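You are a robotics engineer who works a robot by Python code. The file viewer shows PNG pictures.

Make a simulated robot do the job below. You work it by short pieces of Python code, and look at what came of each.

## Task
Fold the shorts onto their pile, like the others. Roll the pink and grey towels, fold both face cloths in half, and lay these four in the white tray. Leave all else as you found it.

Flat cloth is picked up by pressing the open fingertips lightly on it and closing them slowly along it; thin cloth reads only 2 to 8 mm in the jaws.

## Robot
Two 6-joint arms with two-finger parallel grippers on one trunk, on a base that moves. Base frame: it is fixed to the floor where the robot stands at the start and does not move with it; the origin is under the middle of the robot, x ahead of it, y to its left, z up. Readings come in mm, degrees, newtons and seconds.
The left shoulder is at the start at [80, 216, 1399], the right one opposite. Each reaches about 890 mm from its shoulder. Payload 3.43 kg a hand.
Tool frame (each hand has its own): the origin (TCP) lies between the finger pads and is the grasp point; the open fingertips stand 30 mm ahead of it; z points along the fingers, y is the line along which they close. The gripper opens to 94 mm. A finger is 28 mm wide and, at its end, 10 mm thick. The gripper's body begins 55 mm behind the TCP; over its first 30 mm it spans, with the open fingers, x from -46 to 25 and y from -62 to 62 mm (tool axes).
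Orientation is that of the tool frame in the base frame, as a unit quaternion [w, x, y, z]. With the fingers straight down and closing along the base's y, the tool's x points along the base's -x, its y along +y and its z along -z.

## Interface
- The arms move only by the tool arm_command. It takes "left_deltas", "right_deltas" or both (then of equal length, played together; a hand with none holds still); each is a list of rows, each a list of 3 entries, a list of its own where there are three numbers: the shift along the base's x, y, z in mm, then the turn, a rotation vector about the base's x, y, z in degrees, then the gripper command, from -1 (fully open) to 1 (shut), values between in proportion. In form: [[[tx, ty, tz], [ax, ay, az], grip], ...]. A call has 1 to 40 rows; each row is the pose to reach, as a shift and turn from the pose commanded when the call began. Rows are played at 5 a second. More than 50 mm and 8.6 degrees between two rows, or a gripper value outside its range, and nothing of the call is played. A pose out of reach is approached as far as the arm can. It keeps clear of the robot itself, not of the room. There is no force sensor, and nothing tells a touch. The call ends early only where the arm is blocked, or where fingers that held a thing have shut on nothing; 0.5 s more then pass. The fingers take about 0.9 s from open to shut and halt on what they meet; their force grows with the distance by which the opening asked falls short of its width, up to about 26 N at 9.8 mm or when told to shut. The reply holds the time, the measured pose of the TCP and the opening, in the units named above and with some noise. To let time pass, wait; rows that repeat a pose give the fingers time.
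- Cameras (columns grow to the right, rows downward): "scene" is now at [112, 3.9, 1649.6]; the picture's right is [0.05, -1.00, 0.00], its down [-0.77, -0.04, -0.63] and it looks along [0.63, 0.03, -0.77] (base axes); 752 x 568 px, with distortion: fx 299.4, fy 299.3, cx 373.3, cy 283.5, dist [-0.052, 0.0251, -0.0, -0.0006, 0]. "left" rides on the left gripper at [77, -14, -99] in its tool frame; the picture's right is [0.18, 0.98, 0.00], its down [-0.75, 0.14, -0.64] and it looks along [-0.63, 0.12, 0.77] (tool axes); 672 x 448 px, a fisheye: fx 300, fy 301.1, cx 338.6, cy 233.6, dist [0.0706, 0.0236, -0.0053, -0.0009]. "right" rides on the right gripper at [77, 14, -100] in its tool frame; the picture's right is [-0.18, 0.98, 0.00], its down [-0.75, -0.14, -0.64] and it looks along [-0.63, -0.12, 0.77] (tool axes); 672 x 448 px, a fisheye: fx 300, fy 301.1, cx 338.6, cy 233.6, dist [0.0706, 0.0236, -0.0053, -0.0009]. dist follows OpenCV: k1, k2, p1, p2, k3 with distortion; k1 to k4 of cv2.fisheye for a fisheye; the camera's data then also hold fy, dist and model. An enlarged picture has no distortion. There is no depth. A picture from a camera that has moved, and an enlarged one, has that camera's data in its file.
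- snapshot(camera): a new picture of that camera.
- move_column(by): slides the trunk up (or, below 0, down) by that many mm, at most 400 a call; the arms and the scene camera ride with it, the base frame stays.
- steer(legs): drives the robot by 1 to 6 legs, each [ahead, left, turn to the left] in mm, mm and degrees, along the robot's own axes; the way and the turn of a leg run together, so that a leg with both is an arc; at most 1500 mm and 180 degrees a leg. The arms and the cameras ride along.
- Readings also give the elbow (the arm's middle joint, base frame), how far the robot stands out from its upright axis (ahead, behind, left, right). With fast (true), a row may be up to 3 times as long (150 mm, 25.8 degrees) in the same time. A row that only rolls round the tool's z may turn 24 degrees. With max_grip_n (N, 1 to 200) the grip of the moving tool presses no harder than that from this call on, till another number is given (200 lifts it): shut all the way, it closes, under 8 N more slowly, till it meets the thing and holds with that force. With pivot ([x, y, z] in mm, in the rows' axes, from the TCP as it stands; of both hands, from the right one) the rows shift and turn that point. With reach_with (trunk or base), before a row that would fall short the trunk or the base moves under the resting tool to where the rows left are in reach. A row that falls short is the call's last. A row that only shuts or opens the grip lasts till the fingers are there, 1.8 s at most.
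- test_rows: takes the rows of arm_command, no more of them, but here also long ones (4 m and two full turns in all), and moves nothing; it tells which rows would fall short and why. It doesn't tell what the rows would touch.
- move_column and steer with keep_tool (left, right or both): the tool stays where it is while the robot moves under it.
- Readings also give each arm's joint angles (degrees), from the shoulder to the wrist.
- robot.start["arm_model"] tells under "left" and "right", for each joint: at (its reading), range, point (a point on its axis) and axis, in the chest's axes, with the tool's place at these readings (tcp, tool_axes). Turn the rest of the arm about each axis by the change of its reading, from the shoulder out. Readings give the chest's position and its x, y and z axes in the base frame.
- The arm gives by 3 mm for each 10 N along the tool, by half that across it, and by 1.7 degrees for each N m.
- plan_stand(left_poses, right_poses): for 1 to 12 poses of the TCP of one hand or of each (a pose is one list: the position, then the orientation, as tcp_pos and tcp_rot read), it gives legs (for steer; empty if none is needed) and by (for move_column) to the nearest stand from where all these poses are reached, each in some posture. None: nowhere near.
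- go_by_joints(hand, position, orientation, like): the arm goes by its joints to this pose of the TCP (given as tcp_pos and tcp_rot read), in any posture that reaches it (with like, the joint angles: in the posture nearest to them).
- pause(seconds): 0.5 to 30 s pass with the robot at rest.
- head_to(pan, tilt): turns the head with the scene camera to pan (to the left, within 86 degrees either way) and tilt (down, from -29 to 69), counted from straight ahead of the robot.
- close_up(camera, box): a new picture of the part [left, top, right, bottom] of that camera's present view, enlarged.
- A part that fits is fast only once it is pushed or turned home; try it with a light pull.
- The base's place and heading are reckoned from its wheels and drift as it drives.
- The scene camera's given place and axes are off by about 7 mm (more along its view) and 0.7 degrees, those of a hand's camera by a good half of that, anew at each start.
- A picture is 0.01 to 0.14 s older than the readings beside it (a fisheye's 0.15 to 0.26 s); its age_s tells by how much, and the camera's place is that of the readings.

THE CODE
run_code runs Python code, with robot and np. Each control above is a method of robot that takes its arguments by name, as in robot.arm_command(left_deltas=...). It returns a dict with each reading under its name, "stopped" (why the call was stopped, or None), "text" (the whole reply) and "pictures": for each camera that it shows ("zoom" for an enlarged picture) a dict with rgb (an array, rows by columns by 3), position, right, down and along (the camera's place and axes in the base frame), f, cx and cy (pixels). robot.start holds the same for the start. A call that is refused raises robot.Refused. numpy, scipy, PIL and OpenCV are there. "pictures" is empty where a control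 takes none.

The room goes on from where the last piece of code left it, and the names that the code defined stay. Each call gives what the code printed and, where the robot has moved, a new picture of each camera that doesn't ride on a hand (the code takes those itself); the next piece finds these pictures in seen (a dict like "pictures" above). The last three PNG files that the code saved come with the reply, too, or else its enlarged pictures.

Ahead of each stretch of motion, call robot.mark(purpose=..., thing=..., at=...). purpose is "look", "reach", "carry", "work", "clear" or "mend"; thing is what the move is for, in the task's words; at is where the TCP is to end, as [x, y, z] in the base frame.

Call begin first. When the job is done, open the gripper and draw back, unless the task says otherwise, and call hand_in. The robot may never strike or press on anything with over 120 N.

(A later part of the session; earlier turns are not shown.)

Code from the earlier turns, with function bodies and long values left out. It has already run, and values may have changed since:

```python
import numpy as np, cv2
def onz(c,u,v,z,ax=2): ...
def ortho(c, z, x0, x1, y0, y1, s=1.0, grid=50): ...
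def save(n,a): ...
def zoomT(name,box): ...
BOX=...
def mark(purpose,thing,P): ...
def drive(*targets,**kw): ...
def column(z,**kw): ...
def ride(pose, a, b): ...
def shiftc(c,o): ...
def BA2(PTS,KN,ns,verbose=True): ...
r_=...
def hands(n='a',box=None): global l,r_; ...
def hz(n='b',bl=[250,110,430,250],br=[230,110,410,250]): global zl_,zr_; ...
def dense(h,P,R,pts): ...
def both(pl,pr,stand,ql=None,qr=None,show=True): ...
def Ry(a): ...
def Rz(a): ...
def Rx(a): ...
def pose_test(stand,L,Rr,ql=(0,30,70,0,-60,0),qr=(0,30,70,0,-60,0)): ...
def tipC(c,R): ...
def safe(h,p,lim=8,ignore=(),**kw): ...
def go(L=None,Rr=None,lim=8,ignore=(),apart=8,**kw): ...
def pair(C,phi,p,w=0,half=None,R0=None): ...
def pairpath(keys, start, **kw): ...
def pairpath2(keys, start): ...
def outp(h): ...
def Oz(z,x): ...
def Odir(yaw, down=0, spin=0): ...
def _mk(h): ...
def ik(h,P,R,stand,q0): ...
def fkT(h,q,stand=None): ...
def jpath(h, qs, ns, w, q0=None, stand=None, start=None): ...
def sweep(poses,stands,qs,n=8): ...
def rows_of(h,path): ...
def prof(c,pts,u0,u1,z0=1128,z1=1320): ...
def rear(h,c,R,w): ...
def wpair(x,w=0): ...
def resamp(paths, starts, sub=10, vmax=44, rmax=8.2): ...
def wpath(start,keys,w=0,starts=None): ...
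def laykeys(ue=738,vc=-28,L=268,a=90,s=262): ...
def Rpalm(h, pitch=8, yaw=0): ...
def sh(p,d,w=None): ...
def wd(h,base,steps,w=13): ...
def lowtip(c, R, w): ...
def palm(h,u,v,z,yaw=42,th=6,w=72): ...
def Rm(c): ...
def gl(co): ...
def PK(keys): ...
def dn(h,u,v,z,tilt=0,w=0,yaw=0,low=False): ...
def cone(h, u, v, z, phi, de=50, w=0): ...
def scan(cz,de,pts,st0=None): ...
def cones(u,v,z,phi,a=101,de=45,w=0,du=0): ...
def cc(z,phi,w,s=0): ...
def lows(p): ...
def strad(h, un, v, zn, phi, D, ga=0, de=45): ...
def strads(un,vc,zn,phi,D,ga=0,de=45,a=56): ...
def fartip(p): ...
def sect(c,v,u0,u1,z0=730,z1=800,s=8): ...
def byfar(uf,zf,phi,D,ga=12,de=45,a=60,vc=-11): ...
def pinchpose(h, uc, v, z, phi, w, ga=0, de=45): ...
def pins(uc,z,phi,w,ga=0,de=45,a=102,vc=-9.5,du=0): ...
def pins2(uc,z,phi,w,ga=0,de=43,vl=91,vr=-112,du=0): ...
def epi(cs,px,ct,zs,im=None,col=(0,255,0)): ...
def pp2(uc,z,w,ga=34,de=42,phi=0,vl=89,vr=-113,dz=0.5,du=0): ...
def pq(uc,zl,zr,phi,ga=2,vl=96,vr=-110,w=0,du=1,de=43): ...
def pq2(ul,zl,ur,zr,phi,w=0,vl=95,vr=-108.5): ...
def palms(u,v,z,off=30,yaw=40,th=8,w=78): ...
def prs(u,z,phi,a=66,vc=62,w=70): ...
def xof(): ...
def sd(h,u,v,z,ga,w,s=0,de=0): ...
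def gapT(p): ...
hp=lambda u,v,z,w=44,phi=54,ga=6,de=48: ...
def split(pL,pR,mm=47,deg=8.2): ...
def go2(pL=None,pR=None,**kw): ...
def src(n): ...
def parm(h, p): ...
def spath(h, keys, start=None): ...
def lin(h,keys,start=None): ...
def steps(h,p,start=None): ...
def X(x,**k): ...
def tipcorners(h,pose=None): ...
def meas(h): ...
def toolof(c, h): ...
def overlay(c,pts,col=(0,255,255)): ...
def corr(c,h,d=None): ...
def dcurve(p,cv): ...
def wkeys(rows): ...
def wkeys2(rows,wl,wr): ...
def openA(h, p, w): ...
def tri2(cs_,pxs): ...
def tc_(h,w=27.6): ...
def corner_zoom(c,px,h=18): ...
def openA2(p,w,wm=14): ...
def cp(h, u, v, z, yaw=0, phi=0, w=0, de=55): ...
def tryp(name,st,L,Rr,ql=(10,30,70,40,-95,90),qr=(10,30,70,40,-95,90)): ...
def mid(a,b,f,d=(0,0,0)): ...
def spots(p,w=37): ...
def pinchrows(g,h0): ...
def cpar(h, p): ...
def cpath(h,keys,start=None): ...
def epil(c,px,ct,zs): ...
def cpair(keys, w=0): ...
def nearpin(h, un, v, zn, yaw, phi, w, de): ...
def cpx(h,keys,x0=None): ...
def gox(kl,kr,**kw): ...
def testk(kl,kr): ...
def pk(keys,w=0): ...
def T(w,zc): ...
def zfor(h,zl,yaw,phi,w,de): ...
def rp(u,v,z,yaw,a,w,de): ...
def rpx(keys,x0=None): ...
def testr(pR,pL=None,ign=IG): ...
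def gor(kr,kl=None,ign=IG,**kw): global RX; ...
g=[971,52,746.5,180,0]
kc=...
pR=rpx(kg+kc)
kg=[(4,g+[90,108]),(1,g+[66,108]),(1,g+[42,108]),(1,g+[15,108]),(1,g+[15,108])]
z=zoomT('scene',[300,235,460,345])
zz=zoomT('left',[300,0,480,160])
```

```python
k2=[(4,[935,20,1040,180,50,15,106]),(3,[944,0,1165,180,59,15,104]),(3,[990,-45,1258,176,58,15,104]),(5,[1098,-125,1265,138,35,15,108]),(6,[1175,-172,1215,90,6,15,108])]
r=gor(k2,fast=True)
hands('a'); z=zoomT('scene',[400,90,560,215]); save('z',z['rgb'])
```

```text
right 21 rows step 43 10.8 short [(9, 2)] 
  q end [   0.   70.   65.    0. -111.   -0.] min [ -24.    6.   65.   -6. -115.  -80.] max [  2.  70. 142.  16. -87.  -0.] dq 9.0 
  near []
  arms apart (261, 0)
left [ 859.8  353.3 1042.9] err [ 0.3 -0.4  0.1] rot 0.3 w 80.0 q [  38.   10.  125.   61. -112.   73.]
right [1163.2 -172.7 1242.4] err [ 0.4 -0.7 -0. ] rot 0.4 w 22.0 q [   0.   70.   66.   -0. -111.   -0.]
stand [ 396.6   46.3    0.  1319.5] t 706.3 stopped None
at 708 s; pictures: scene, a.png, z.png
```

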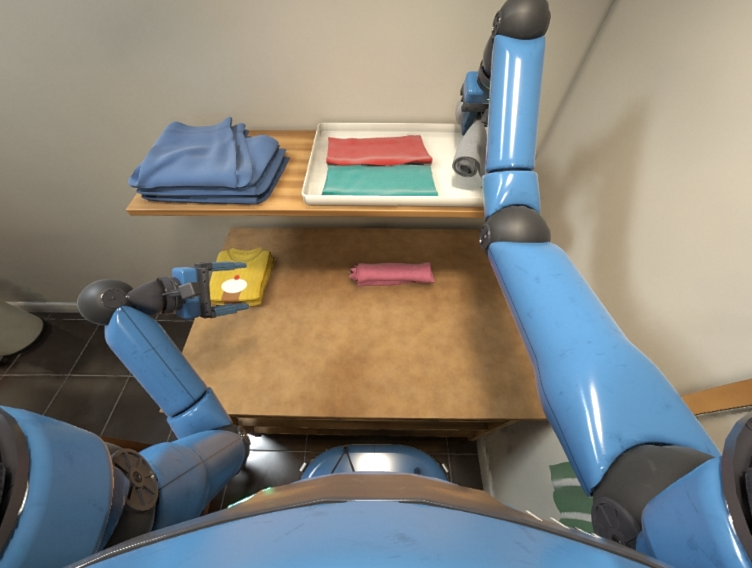

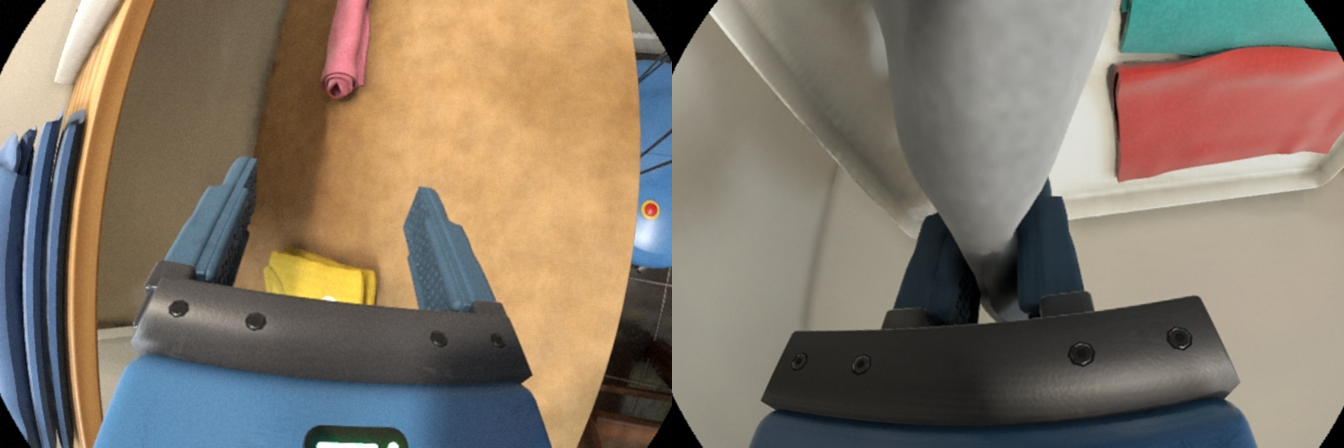

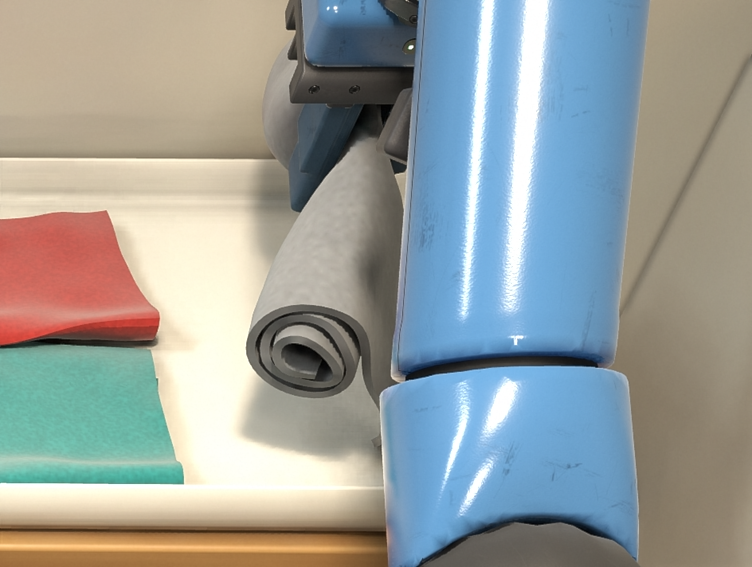

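```python
for uu in (1040,1050,1060):
    print(uu,[onz(z,*p,uu,0).round() for p in [(303,352),(247,350),(303,397),(378,445)]])
print('rim',onz(z,300,487,1150),onz(z,100,484,1150),'cloth ends',onz(z,183,483,1135),onz(z,160,335,1135))
zz=zoomT('scene',[455,150,505,200]); save('c',zz['rgb'])
print('right rim',onz(r_,800-672,128,1150),onz(r_,850-672,182,1150),onz(r_,905-672,232,1150),'far rim',onz(r_,1100-672,214,1150),onz(r_,1250-672,196,1150))
```

```text
1040 [array([1040., -133., 1210.]), array([1040., -107., 1211.]), array([1040., -139., 1187.]), array([1040., -183., 1159.])]
1050 [array([1050., -136., 1204.]), array([1050., -110., 1205.]), array([1050., -143., 1179.]), array([1050., -187., 1152.])]
1060 [array([1060., -140., 1197.]), array([1060., -113., 1198.]), array([1060., -146., 1172.]), array([1060., -192., 1144.])]
rim [1020.1 -143.6 1150. ] [1022.   -46.4 1150. ] cloth ends [1041.2  -91.9 1135. ] [1166.3  -94.1 1135. ]
right rim [1152.9 -297.8 1150. ] [1214.5 -299.3 1150. ] [1304.8 -295.5 1150. ] far rim [1325.3  -99.  1150. ] [1330.5   77.7 1150. ]
at 711 s; pictures: c.png
```

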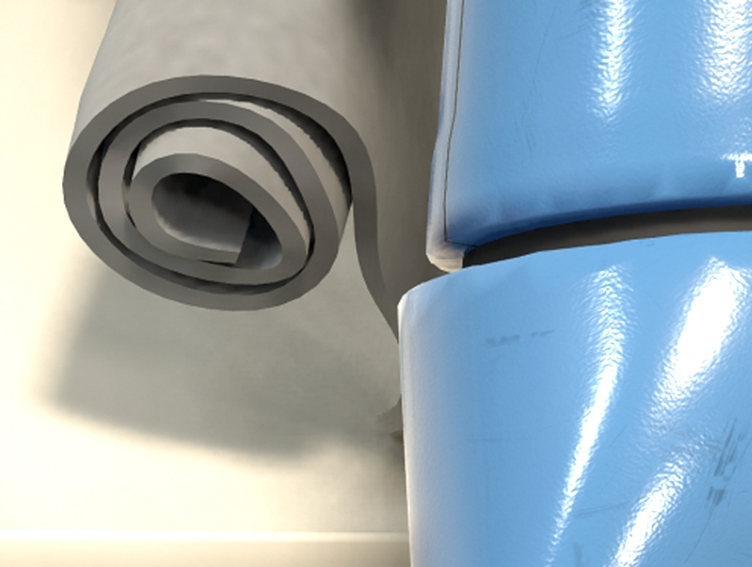

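```python
k3=[(2,[1180,-174,1192,90,2,15,108]),(3,[1182,-208,1163,90,0,15,108]),(4,[1182,-260,1136,90,0,15,108]),(2,[1182,-245,1131,90,0,15,108])]
mark('carry','grey towel',rp(*k3[-1][1])[0])
r=gor(k3)
hands('a'); z=zoomT('scene',[440,110,550,215]); save('z',z['rgb'])
```

```text
right 11 rows step 19 2.4 short [] 
  q end [   7.   68.   55.    2. -104.   -6.] min [   0.   68.   54.    0. -110.   -7.] max [   8.   71.   61.    3. -104.   -0.] dq 3.0 
  near []
  arms apart (261, 0)
left [ 858.8  353.3 1043.3] err [-0.7 -0.4  0.5] rot 0.3 w 80.0 q [  38.   10.  125.   61. -112.   73.]
right [1172.3 -246.5 1163.4] err [-0.5 -1.5  3.9] rot 0.5 w 22.0 q [   7.   68.   54.    2. -104.   -6.]
stand [ 395.    46.6    0.  1319.6] t 713.9 stopped None
at 714 s; pictures: scene, a.png, z.png
```

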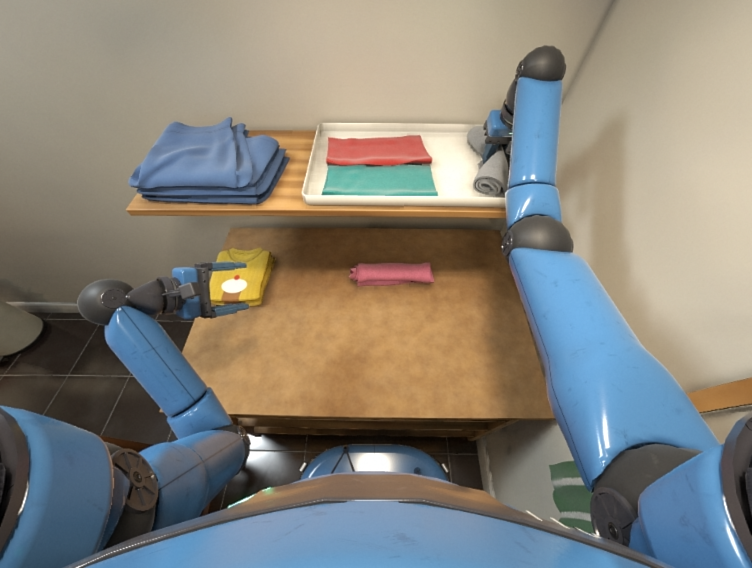

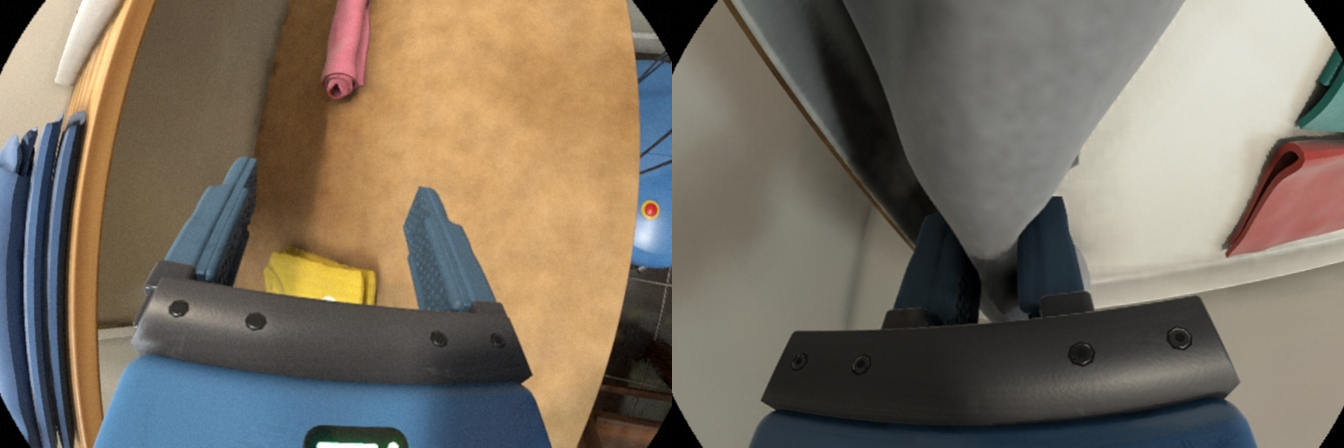

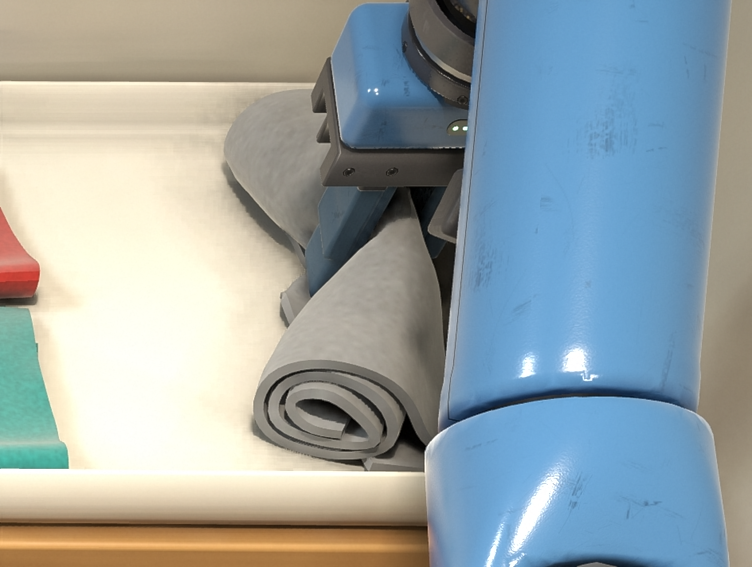

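```python
k4=[(1,[1182,-247,1138,90,0,22,108]),(3,[1182,-242,1139,90,0,58,108]),(2,[1178,-240,1175,90,1,66,108]),(3,[1150,-228,1235,90,14,74,108])]
mark('clear','grey towel',rp(*k4[-1][1])[0])
r=gor(k4)
hands('a'); z=zoomT('scene',[440,110,550,215]); save('z',z['rgb'])
```

```text
right 9 rows step 25 6.1 short [] 
  q end [   6.   64.   81.    4. -113.   -4.] min [   6.   64.   54.    2. -113.   -6.] max [   7.   71.   81.    4. -104.   -4.] dq 11.0 
  near []
  arms apart (261, 0)
left [ 859.5  353.1 1043.2] err [ 0.  -0.6  0.4] rot 0.3 w 80.0 q [  38.   10.  125.   61. -112.   73.]
right [1133.8 -228.5 1260.3] err [-0.3 -0.5 -0.1] rot 0.2 w 74.7 q [   6.   64.   82.    4. -114.   -4.]
stand [ 396.1   46.1    0.  1319.5] t 716.5 stopped None
at 716 s; pictures: scene, a.png, z.png
```

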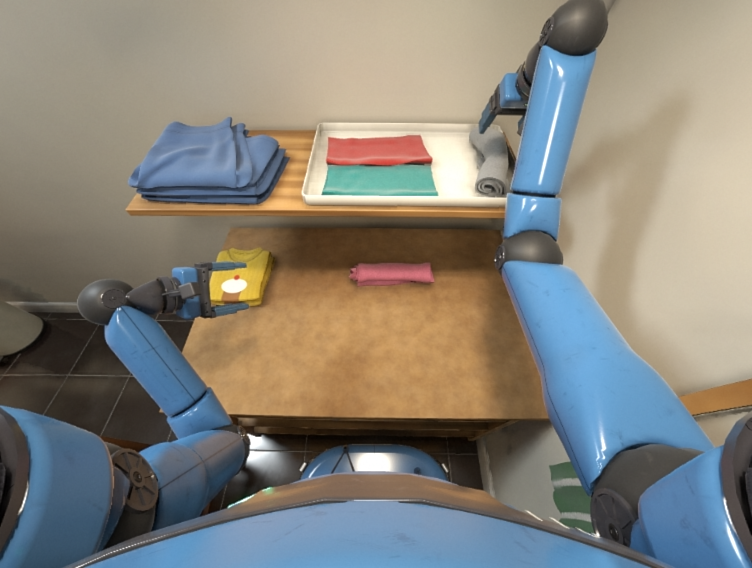

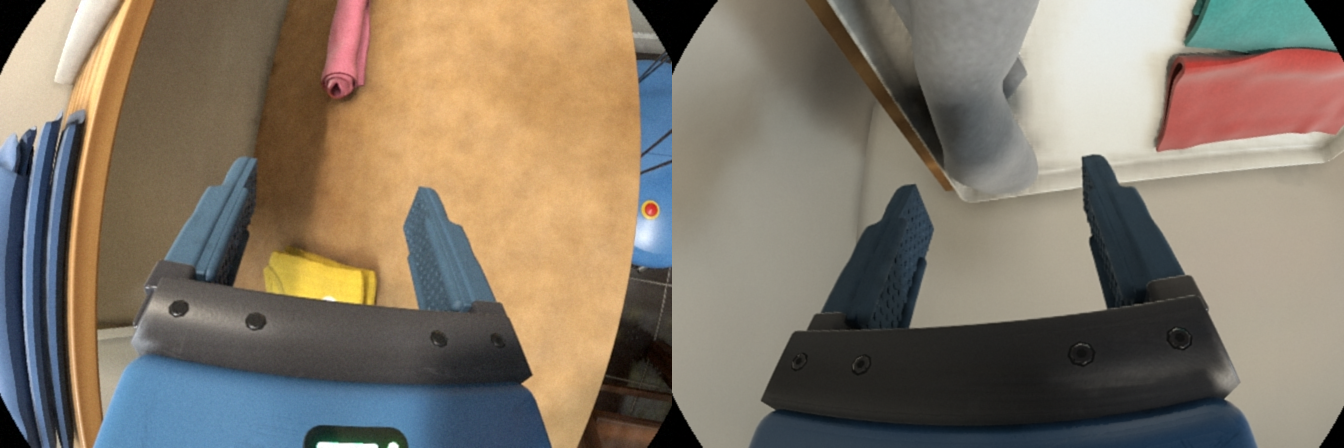

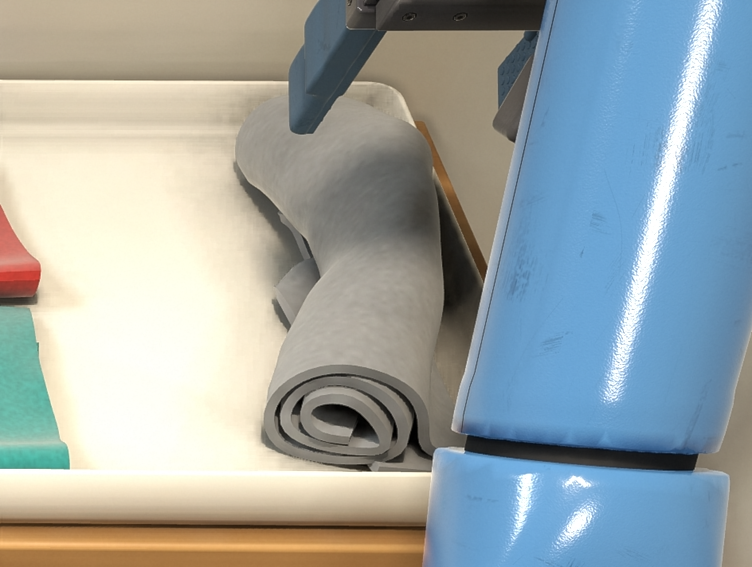

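```python
print('near end',[onz(z,*p,zz_).round() for p,zz_ in [((263,420),1148),((340,415),1148),((420,415),1148),((372,466),1126),((440,462),1126)]])
print('left side',[onz(z,*p,1148).round() for p in [(285,340),(320,270),(290,220),(236,150)]], 'tail',onz(z,275,288,1127).round())
print('right side',[onz(z,*p,1150).round() for p in [(432,360),(444,290),(432,170)]])
zz=zoomT('right',[170,0,400,210]); save('c',zz['rgb'])
o=ortho(r_,1148,1100,1350,-320,-70,2.5,50); save('o',o)
```

```text
near end [array([1056., -173., 1148.]), array([1059., -207., 1148.]), array([1060., -241., 1148.]), array([1054., -226., 1126.]), array([1056., -257., 1126.])]
left side [array([1111., -194., 1148.]), array([1164., -220., 1148.]), array([1204., -214., 1148.]), array([1265., -200., 1148.])] tail [1181. -209. 1127.]
right side [array([1094., -254., 1150.]), array([1145., -272., 1150.]), array([1244., -291., 1150.])]
at 716 s; pictures: c.png, o.png
```

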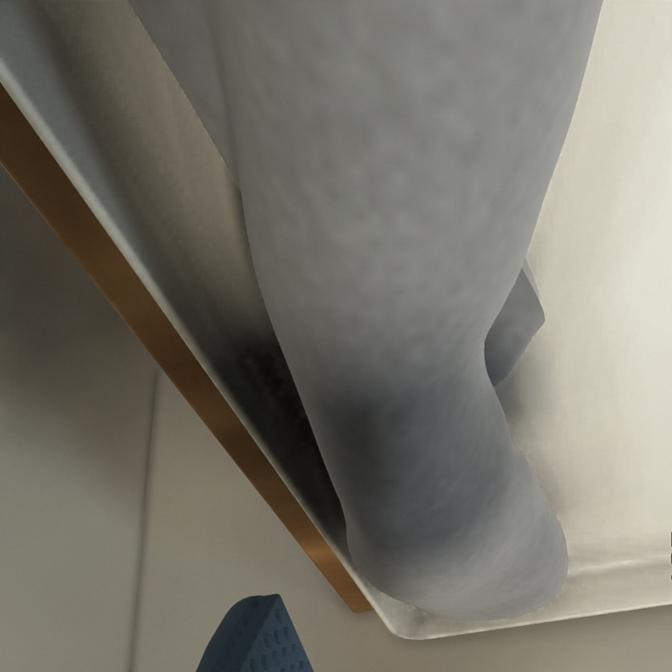

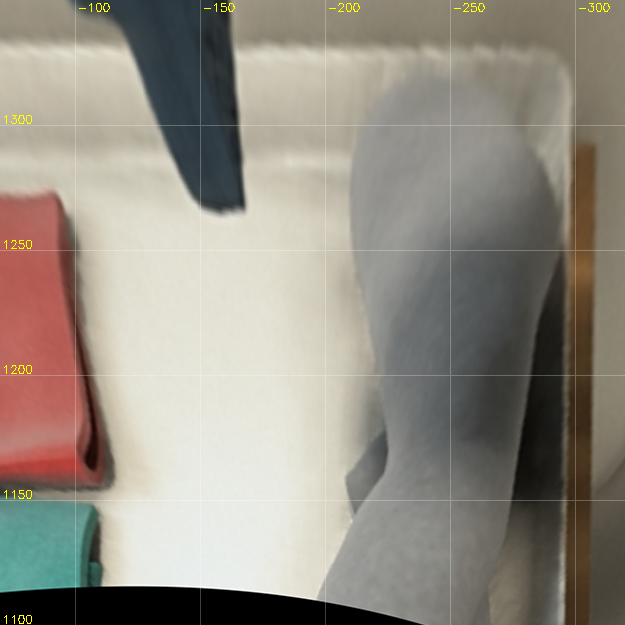

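```python
k5=[(4,[1092,-152,1195,90,18,20,108]),(3,[1088,-150,1139,90,14,20,108]),(4,[1088,-197,1139,90,14,20,108]),(2,[1084,-184,1165,90,16,20,108]),(3,[1060,-165,1225,94,30,30,108])]
print(lows(rp(*k5[1][1])))
pR=rpx(k5); testr(pR)
```

```text
[1132.1 1148.5 1197.8 1207.6]
right 16 rows step 36 6.6 short [(0, 7), (1, 13), (2, 15), (3, 14), (4, 10), (5, 6)] 
  q end [   0.   45.  118.    1. -115.   -3.] min [  -2.   45.   90.   -1. -118.   -3.] max [   3.   59.  118.    2. -115.    1.] dq 6.0 
  near []
False
  arms apart (261, 0)
right hand would fall short: row 1, 2, 3, 4, 5, 13, 14, 15 (row 1: joint 5 at its end (1 is at the shoulder); short by 7.0 mm and 0.0 degrees; another posture of the arm reaches the last pose; with reach_with the robot looks for a place from which the rows are in reach)
at 716 s; pictures: scene
```

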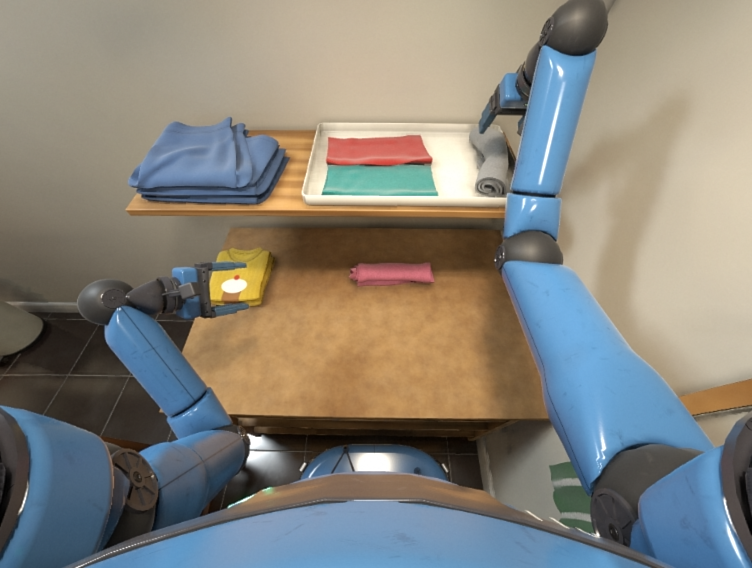

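```python
k5=[(4,[1096,-152,1195,90,23,20,108]),(3,[1092,-150,1139,90,17,20,108]),(4,[1092,-198,1139,90,17,20,108]),(2,[1088,-185,1165,90,21,20,108]),(3,[1060,-165,1225,94,35,30,108])]
print(lows(rp(*k5[1][1])))
mark('work','grey towel',rp(*k5[2][1])[0])
r=gor(k5)
hands('a'); z=zoomT('scene',[440,110,550,215]); save('z',z['rgb'])
```

```text
[1131.5 1147.4 1194.3 1200.5]
right 16 rows step 36 6.1 short [] 
  q end [   0.   42.  121.    1. -110.   -3.] min [  -2.   42.   92.   -2. -114.   -3.] max [   3.   58.  121.    2. -110.    1.] dq 7.0 
  near [((44, 6), ('body', 'tray'))]
  arms apart (261, 0)
left [ 859.8  353.2 1043. ] err [ 0.3 -0.5  0.2] rot 0.3 w 80.0 q [  38.   10.  125.   61. -112.   73.]
right [1036.4 -166.  1242.9] err [ 0.4 -0.4 -0.2] rot 0.3 w 29.8 q [   0.   42.  121.    1. -110.   -3.]
stand [ 396.5   46.1    0.  1319.5] t 720.3 stopped None
at 720 s; pictures: scene, a.png, z.png
```

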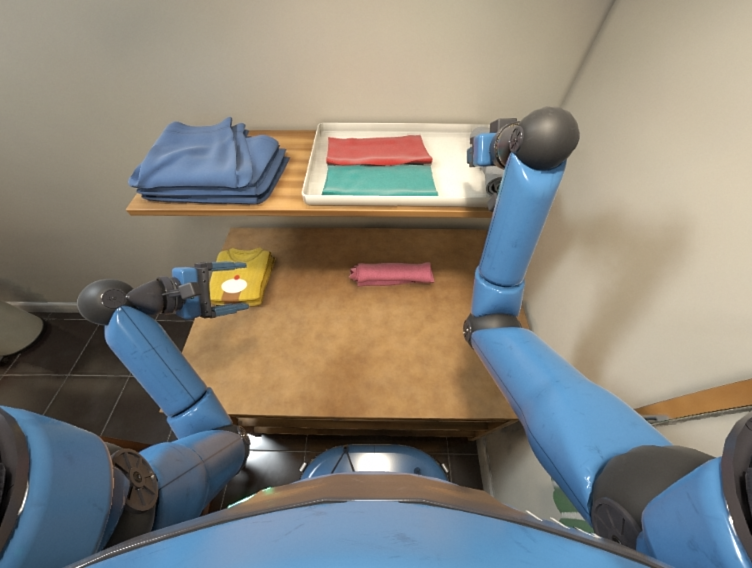

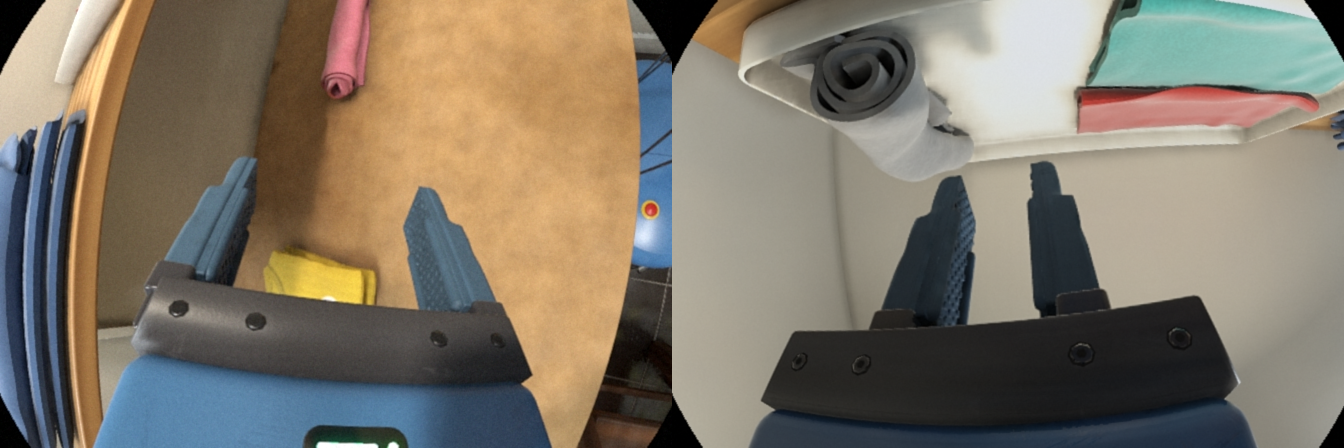

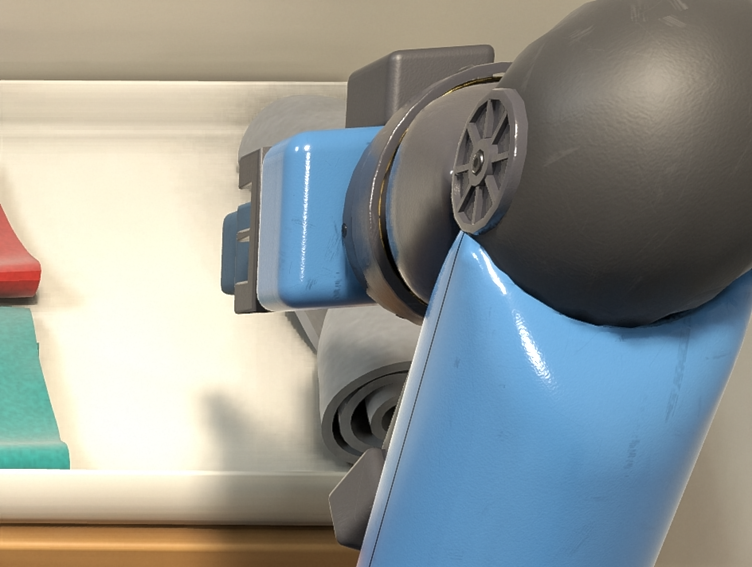

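```python
zz=zoomT('right',[80,0,320,200]); save('c',zz['rgb'])
print([onz(z,*p,1148).round() for p in [(320,420),(322,320),(240,150)]])
IGP=[('body','tray'),('body','pinkroll'),('tip','pinkroll'),('finger','pinkroll')]
BOX.pop('greyroll',None)
kr=[(3,[975,-110,1205,112,56,45,106]),(4,[945,-40,1080,150,58,70,106]),(4,[975,-5,930,180,42,88,108]),(4,[1070,-2,825,180,22,92,108]),(3,[1096,-2,757,180,14,92,108])]
pR=rpx(kr); testr(pR,None,IGP); print(lows(pR[-1]))
```

```text
[array([1056., -197., 1148.]), array([1125., -213., 1148.]), array([1264., -201., 1148.])]
right 18 rows step 43 10.6 short [] 
  q end [-10.  42.  36.  18. -62. -89.] min [ -16.   -2.   36.   -1. -104.  -89.] max [ -2.  42. 145.  18. -62.  -7.] dq 13.0 
  near [((23, 14), ('fore', 'shelf')), ((33, 17), ('body', 'pinkroll')), ((44, 14), ('fore', 'tray'))]
True
  arms apart (261, 0)
every row is in reach
[739.6 756.5 815.6 853. ]
at 720 s; pictures: scene, c.png
```

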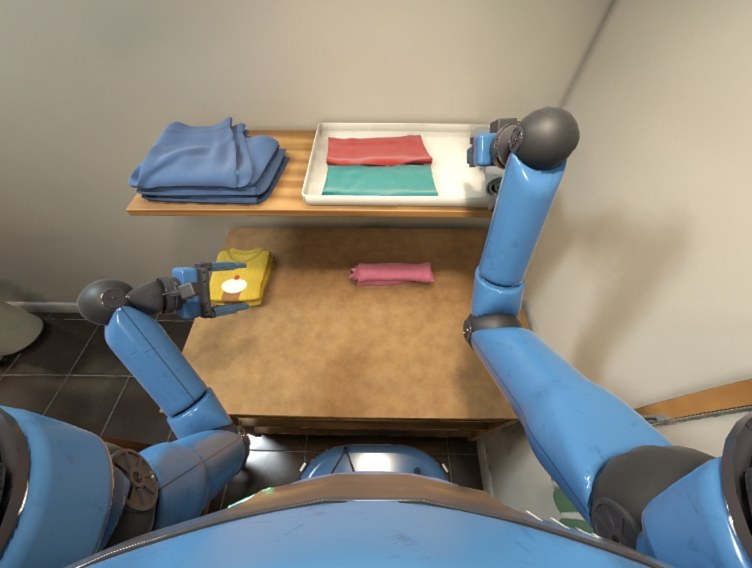

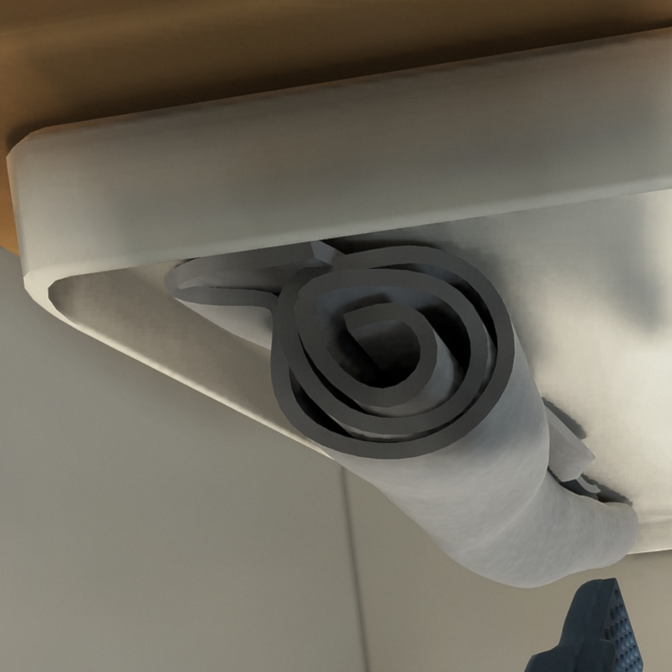

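```python
kr=[(3,[975,-110,1205,112,56,45,106]),(4,[945,-40,1080,150,58,70,106]),(4,[975,-5,930,180,44,88,108]),(5,[1080,-2,815,180,25,92,108])]
mark('reach','pink towel',rp(1103,-2,757,180,14,92,108)[0])
r=gor(kr,None,IGP,fast=True)
hands('a'); zz=zoomT('right',[200,0,520,300]); save('c',zz['rgb'])
o=ortho(r_,762,1020,1180,-100,140,3,20); o2=ortho(r_,744,1020,1180,-100,140,3,20); save('o',np.vstack([o,o2]))
```

```text
right 16 rows step 43 10.4 short [] 
  q end [-11.  27.  70.  14. -70. -85.] min [ -16.   -2.   70.   -1. -104.  -85.] max [ -2.  33. 145.  14. -70.  -7.] dq 13.0 
  near [((37, 15), ('fore', 'shelf'))]
  arms apart (261, 0)
left [ 858.8  353.1 1043.5] err [-0.7 -0.6  0.7] rot 0.4 w 80.0 q [  38.   10.  125.   61. -112.   73.]
right [1067.5  -12.   841.2] err [-0.5 -0.8  0.3] rot 0.1 w 89.6 q [-11.  27.  70.  14. -70. -85.]
stand [ 395.2   46.     0.  1319.6] t 724.0 stopped None
at 724 s; pictures: scene, a.png, c.png, o.png
```

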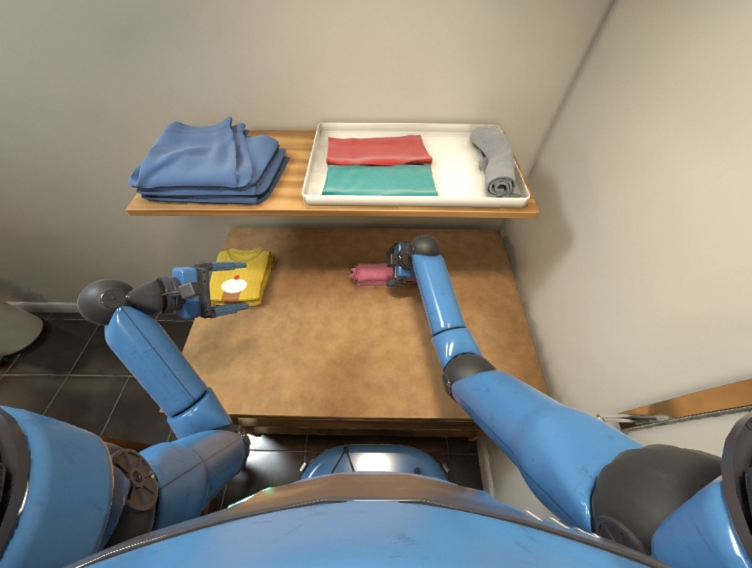

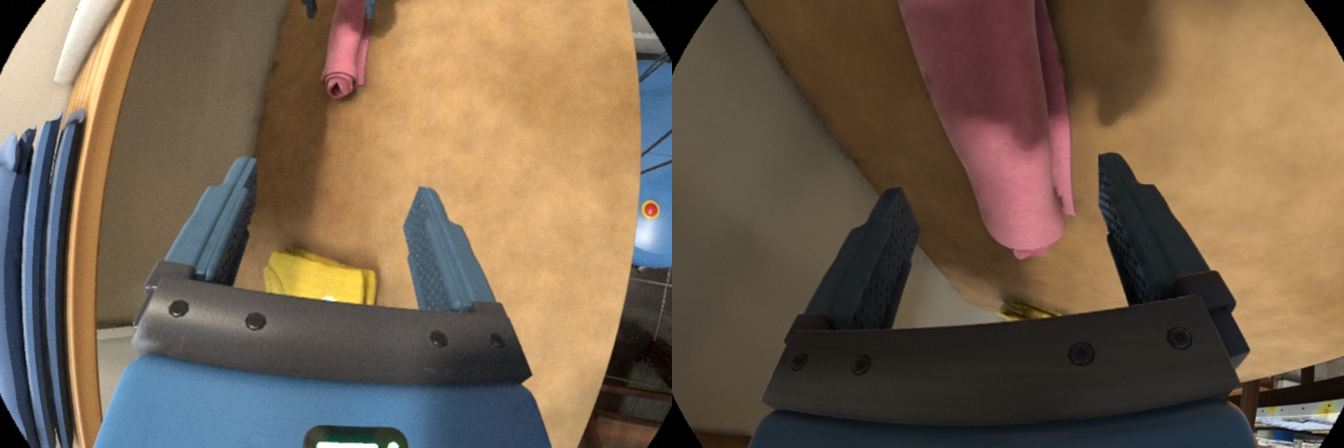

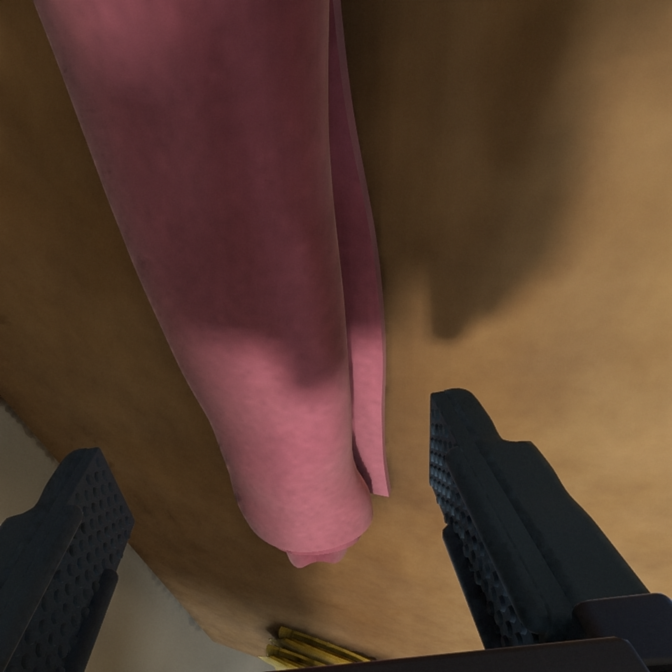

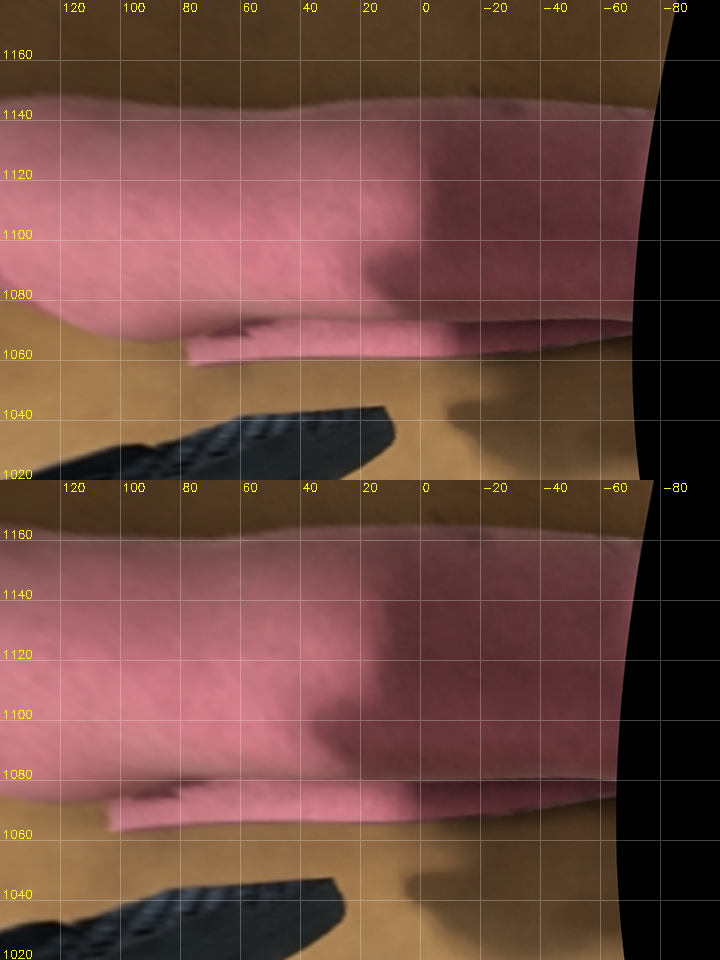

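```python
kg=[(4,[1104,-2,758,180,13,92,108]),(1,[1106,-2,755.5,180,12.5,68,108]),(1,[1108,-2,753,180,12,44,108]),(1,[1109,-2,750.5,180,12,15,108]),(1,[1109,-2,750.5,180,12,15,108])]
print([lows(rp(*k[1]))[0] for k in kg])
kc=[(2,[1098,-2,782,180,17,15,108]),(4,[1010,5,870,180,34,15,108]),(4,[940,15,1030,180,50,15,106]),(3,[942,0,1160,180,60,15,104]),(3,[990,-35,1262,176,59,15,104]),(5,[1098,-70,1275,138,37,15,108]),(6,[1178,-85,1238,90,8,15,108])]
pR=rpx(kg+kc); testr(pR,None,IGP)
```

```text
[np.float64(741.5), np.float64(742.1), np.float64(742.4), np.float64(742.9), np.float64(742.9)]
right 35 rows step 47 10.7 short [(5, 5), (6, 7), (7, 7)] 
  q end [  -8.   73.   63.   -4. -110.    6.] min [ -23.    5.   14.   -6. -113.  -93.] max [ -6.  73. 142.  20. -53.   6.] dq 19.0 
  near [((20, 6), ('body', 'pinkroll')), ((38, 4), ('fore', 'shelf'))]
False
  arms apart (261, 0)
right hand would fall short: row 6, 7, 8 (row 6: the arm is stretched; short by 3.0 mm and 0.0 degrees; another posture of the arm reaches the last pose; with reach_with the robot looks for a place from which the rows are in reach)
at 724 s; pictures: scene
```

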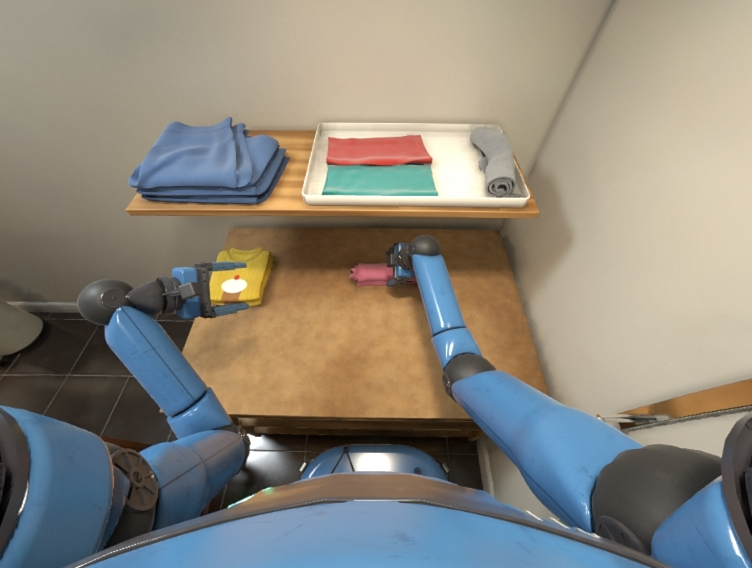

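```python
kg=[(4,[1104,-2,760,180,15,92,108]),(1,[1105,-2,757,180,15,68,108]),(1,[1106,-2,754.5,180,15,44,108]),(1,[1107,-2,752,180,15,14,108]),(1,[1107,-2,752,180,15,14,108])]
print([lows(rp(*k[1]))[0] for k in kg])
r=gor(kg,None,IGP)
hands('a'); zz=zoomT('left',[290,0,420,120]); save('c',zz['rgb'])
```

```text
[np.float64(741.6), np.float64(741.7), np.float64(742.3), np.float64(743.7), np.float64(743.7)]
right 8 rows step 22 4.1 short [] 
  q end [ -9.  47.  25.  19. -56. -91.] min [-10.  32.  25.  15. -68. -91.] max [ -9.  47.  59.  19. -56. -86.] dq 11.0 
  near [((23, 6), ('body', 'pinkroll'))]
  arms apart (261, 0)
left [ 859.   353.1 1043.4] err [-0.5 -0.6  0.6] rot 0.4 w 80.0 q [  38.   10.  125.   61. -112.   73.]
right [1102.   -11.8  783.1] err [ 2.4 -0.5  3.5] rot 0.7 w 22.0 q [ -9.  46.  27.  19. -56. -91.]
stand [ 395.4   46.2    0.  1319.6] t 727.0 stopped None
at 727 s; pictures: scene, a.png, c.png
```

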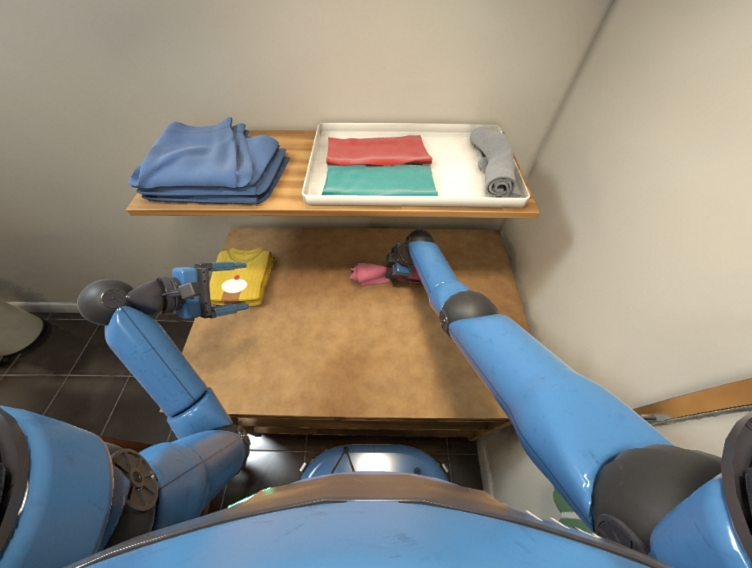

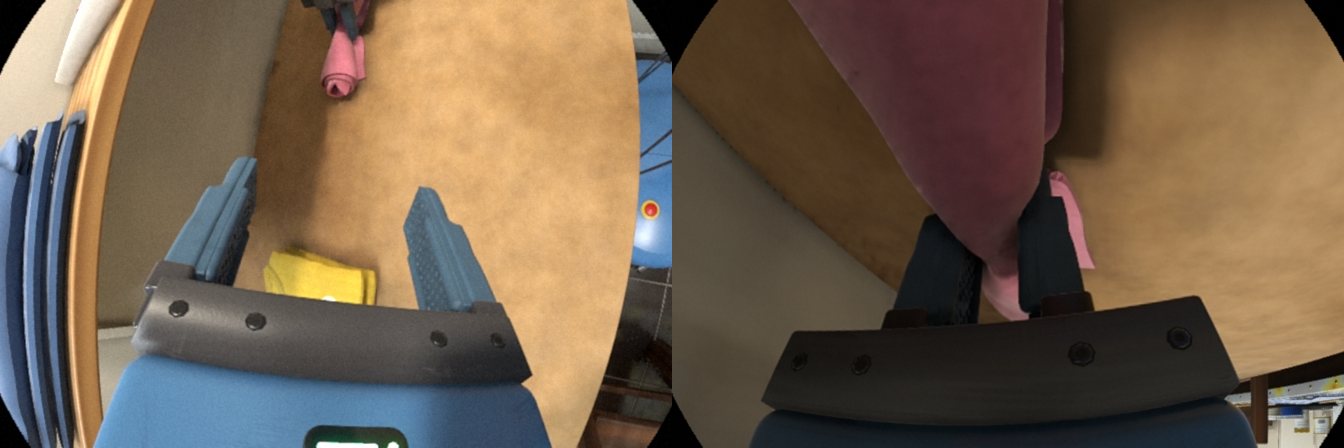

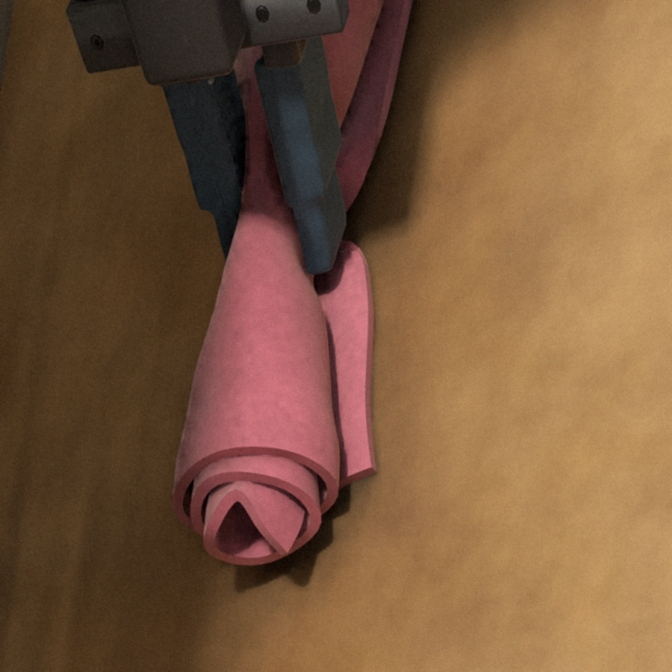

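```python
kc=[(2,[1098,-2,785,180,19,14,108]),(4,[1005,5,872,180,34,14,108])]
mark('carry','pink towel',rp(1182,-150,1136,90,0,14,108)[0])
r=gor(kc,None,IGP)
hands('a'); zz=zoomT('left',[270,0,450,150]); save('c',zz['rgb']); z=zoomT('scene',[320,230,480,330]); save('z',z['rgb'])
```

```text
right 6 rows step 42 4.6 short [] 
  q end [-14.  12. 100.  10. -75. -81.] min [-14.  12.  40.  10. -75. -89.] max [-10.  41. 100.  17. -62. -81.] dq 13.0 
  near [((34, 3), ('fore', 'shelf')), ((35, 0), ('body', 'pinkroll'))]
  arms apart (261, 0)
left [ 860.1  353.2 1042.9] err [ 0.6 -0.5  0.1] rot 0.2 w 80.0 q [  38.   10.  125.   61. -112.   74.]
right [989.3  -4.9 895.1] err [ 0.3 -0.7 -0.6] rot 0.3 w 19.5 q [-14.  12. 101.  10. -76. -80.]
stand [ 396.9   46.3    0.  1319.5] t 728.9 stopped None
at 731 s; pictures: scene, a.png, c.png, z.png
```

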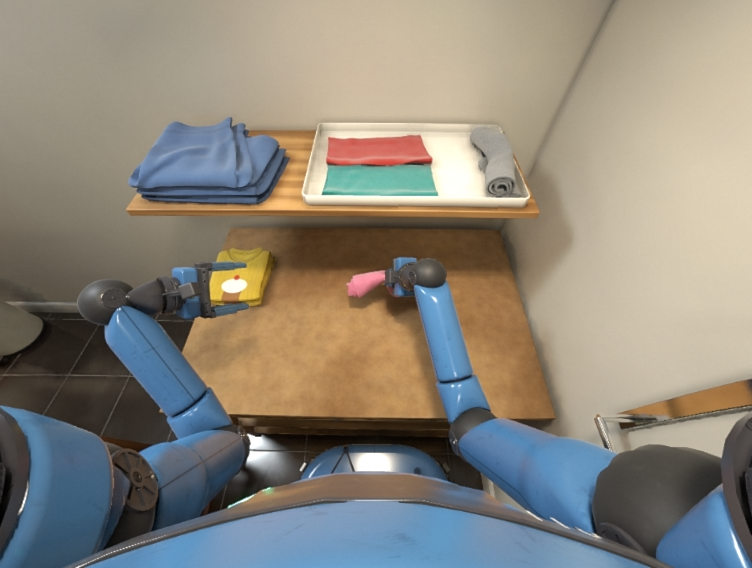

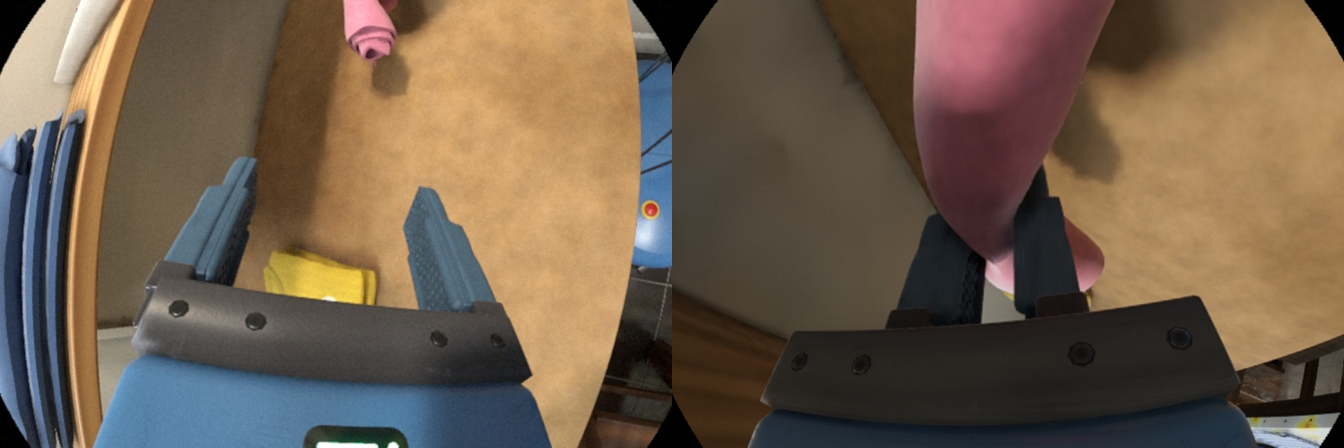

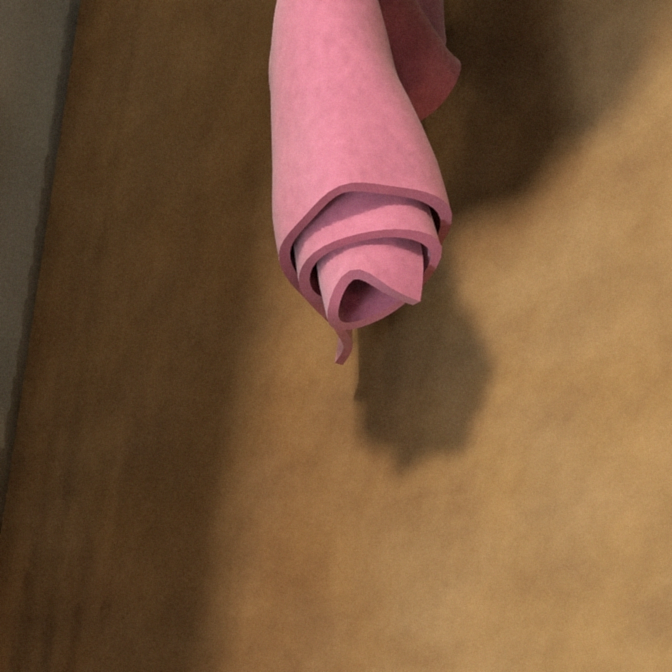

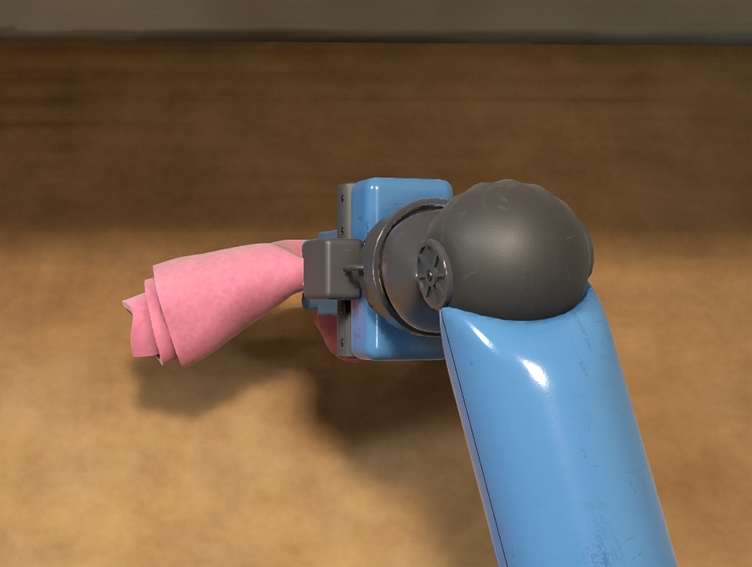

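```python
k2=[(4,[938,15,1030,180,50,11,106]),(4,[940,0,1165,180,60,11,104]),(3,[985,-35,1268,176,60,11,104]),(5,[1098,-75,1282,138,38,11,108]),(6,[1180,-100,1252,90,9,11,108])]
r=gor(k2,None,IGP,fast=True)
hands('a'); z=zoomT('scene',[390,80,530,215]); save('z',z['rgb'])
```

```text
right 22 rows step 49 10.8 short [] 
  q end [  -7.   74.   64.   -3. -110.    5.] min [ -24.    4.   64.   -6. -114.  -81.] max [ -5.  74. 143.  11. -78.   5.] dq 10.0 
  near []
  arms apart (261, 0)
left [ 859.8  353.4 1042.9] err [ 0.3 -0.3  0.1] rot 0.3 w 80.0 q [  38.   10.  125.   61. -112.   73.]
right [1167.1 -100.5 1278.7] err [ 0.7 -0.5 -0. ] rot 0.2 w 17.7 q [  -7.   74.   63.   -3. -110.    5.]
stand [ 396.5   46.4    0.  1319.5] t 735.9 stopped None
at 738 s; pictures: scene, a.png, z.png
```

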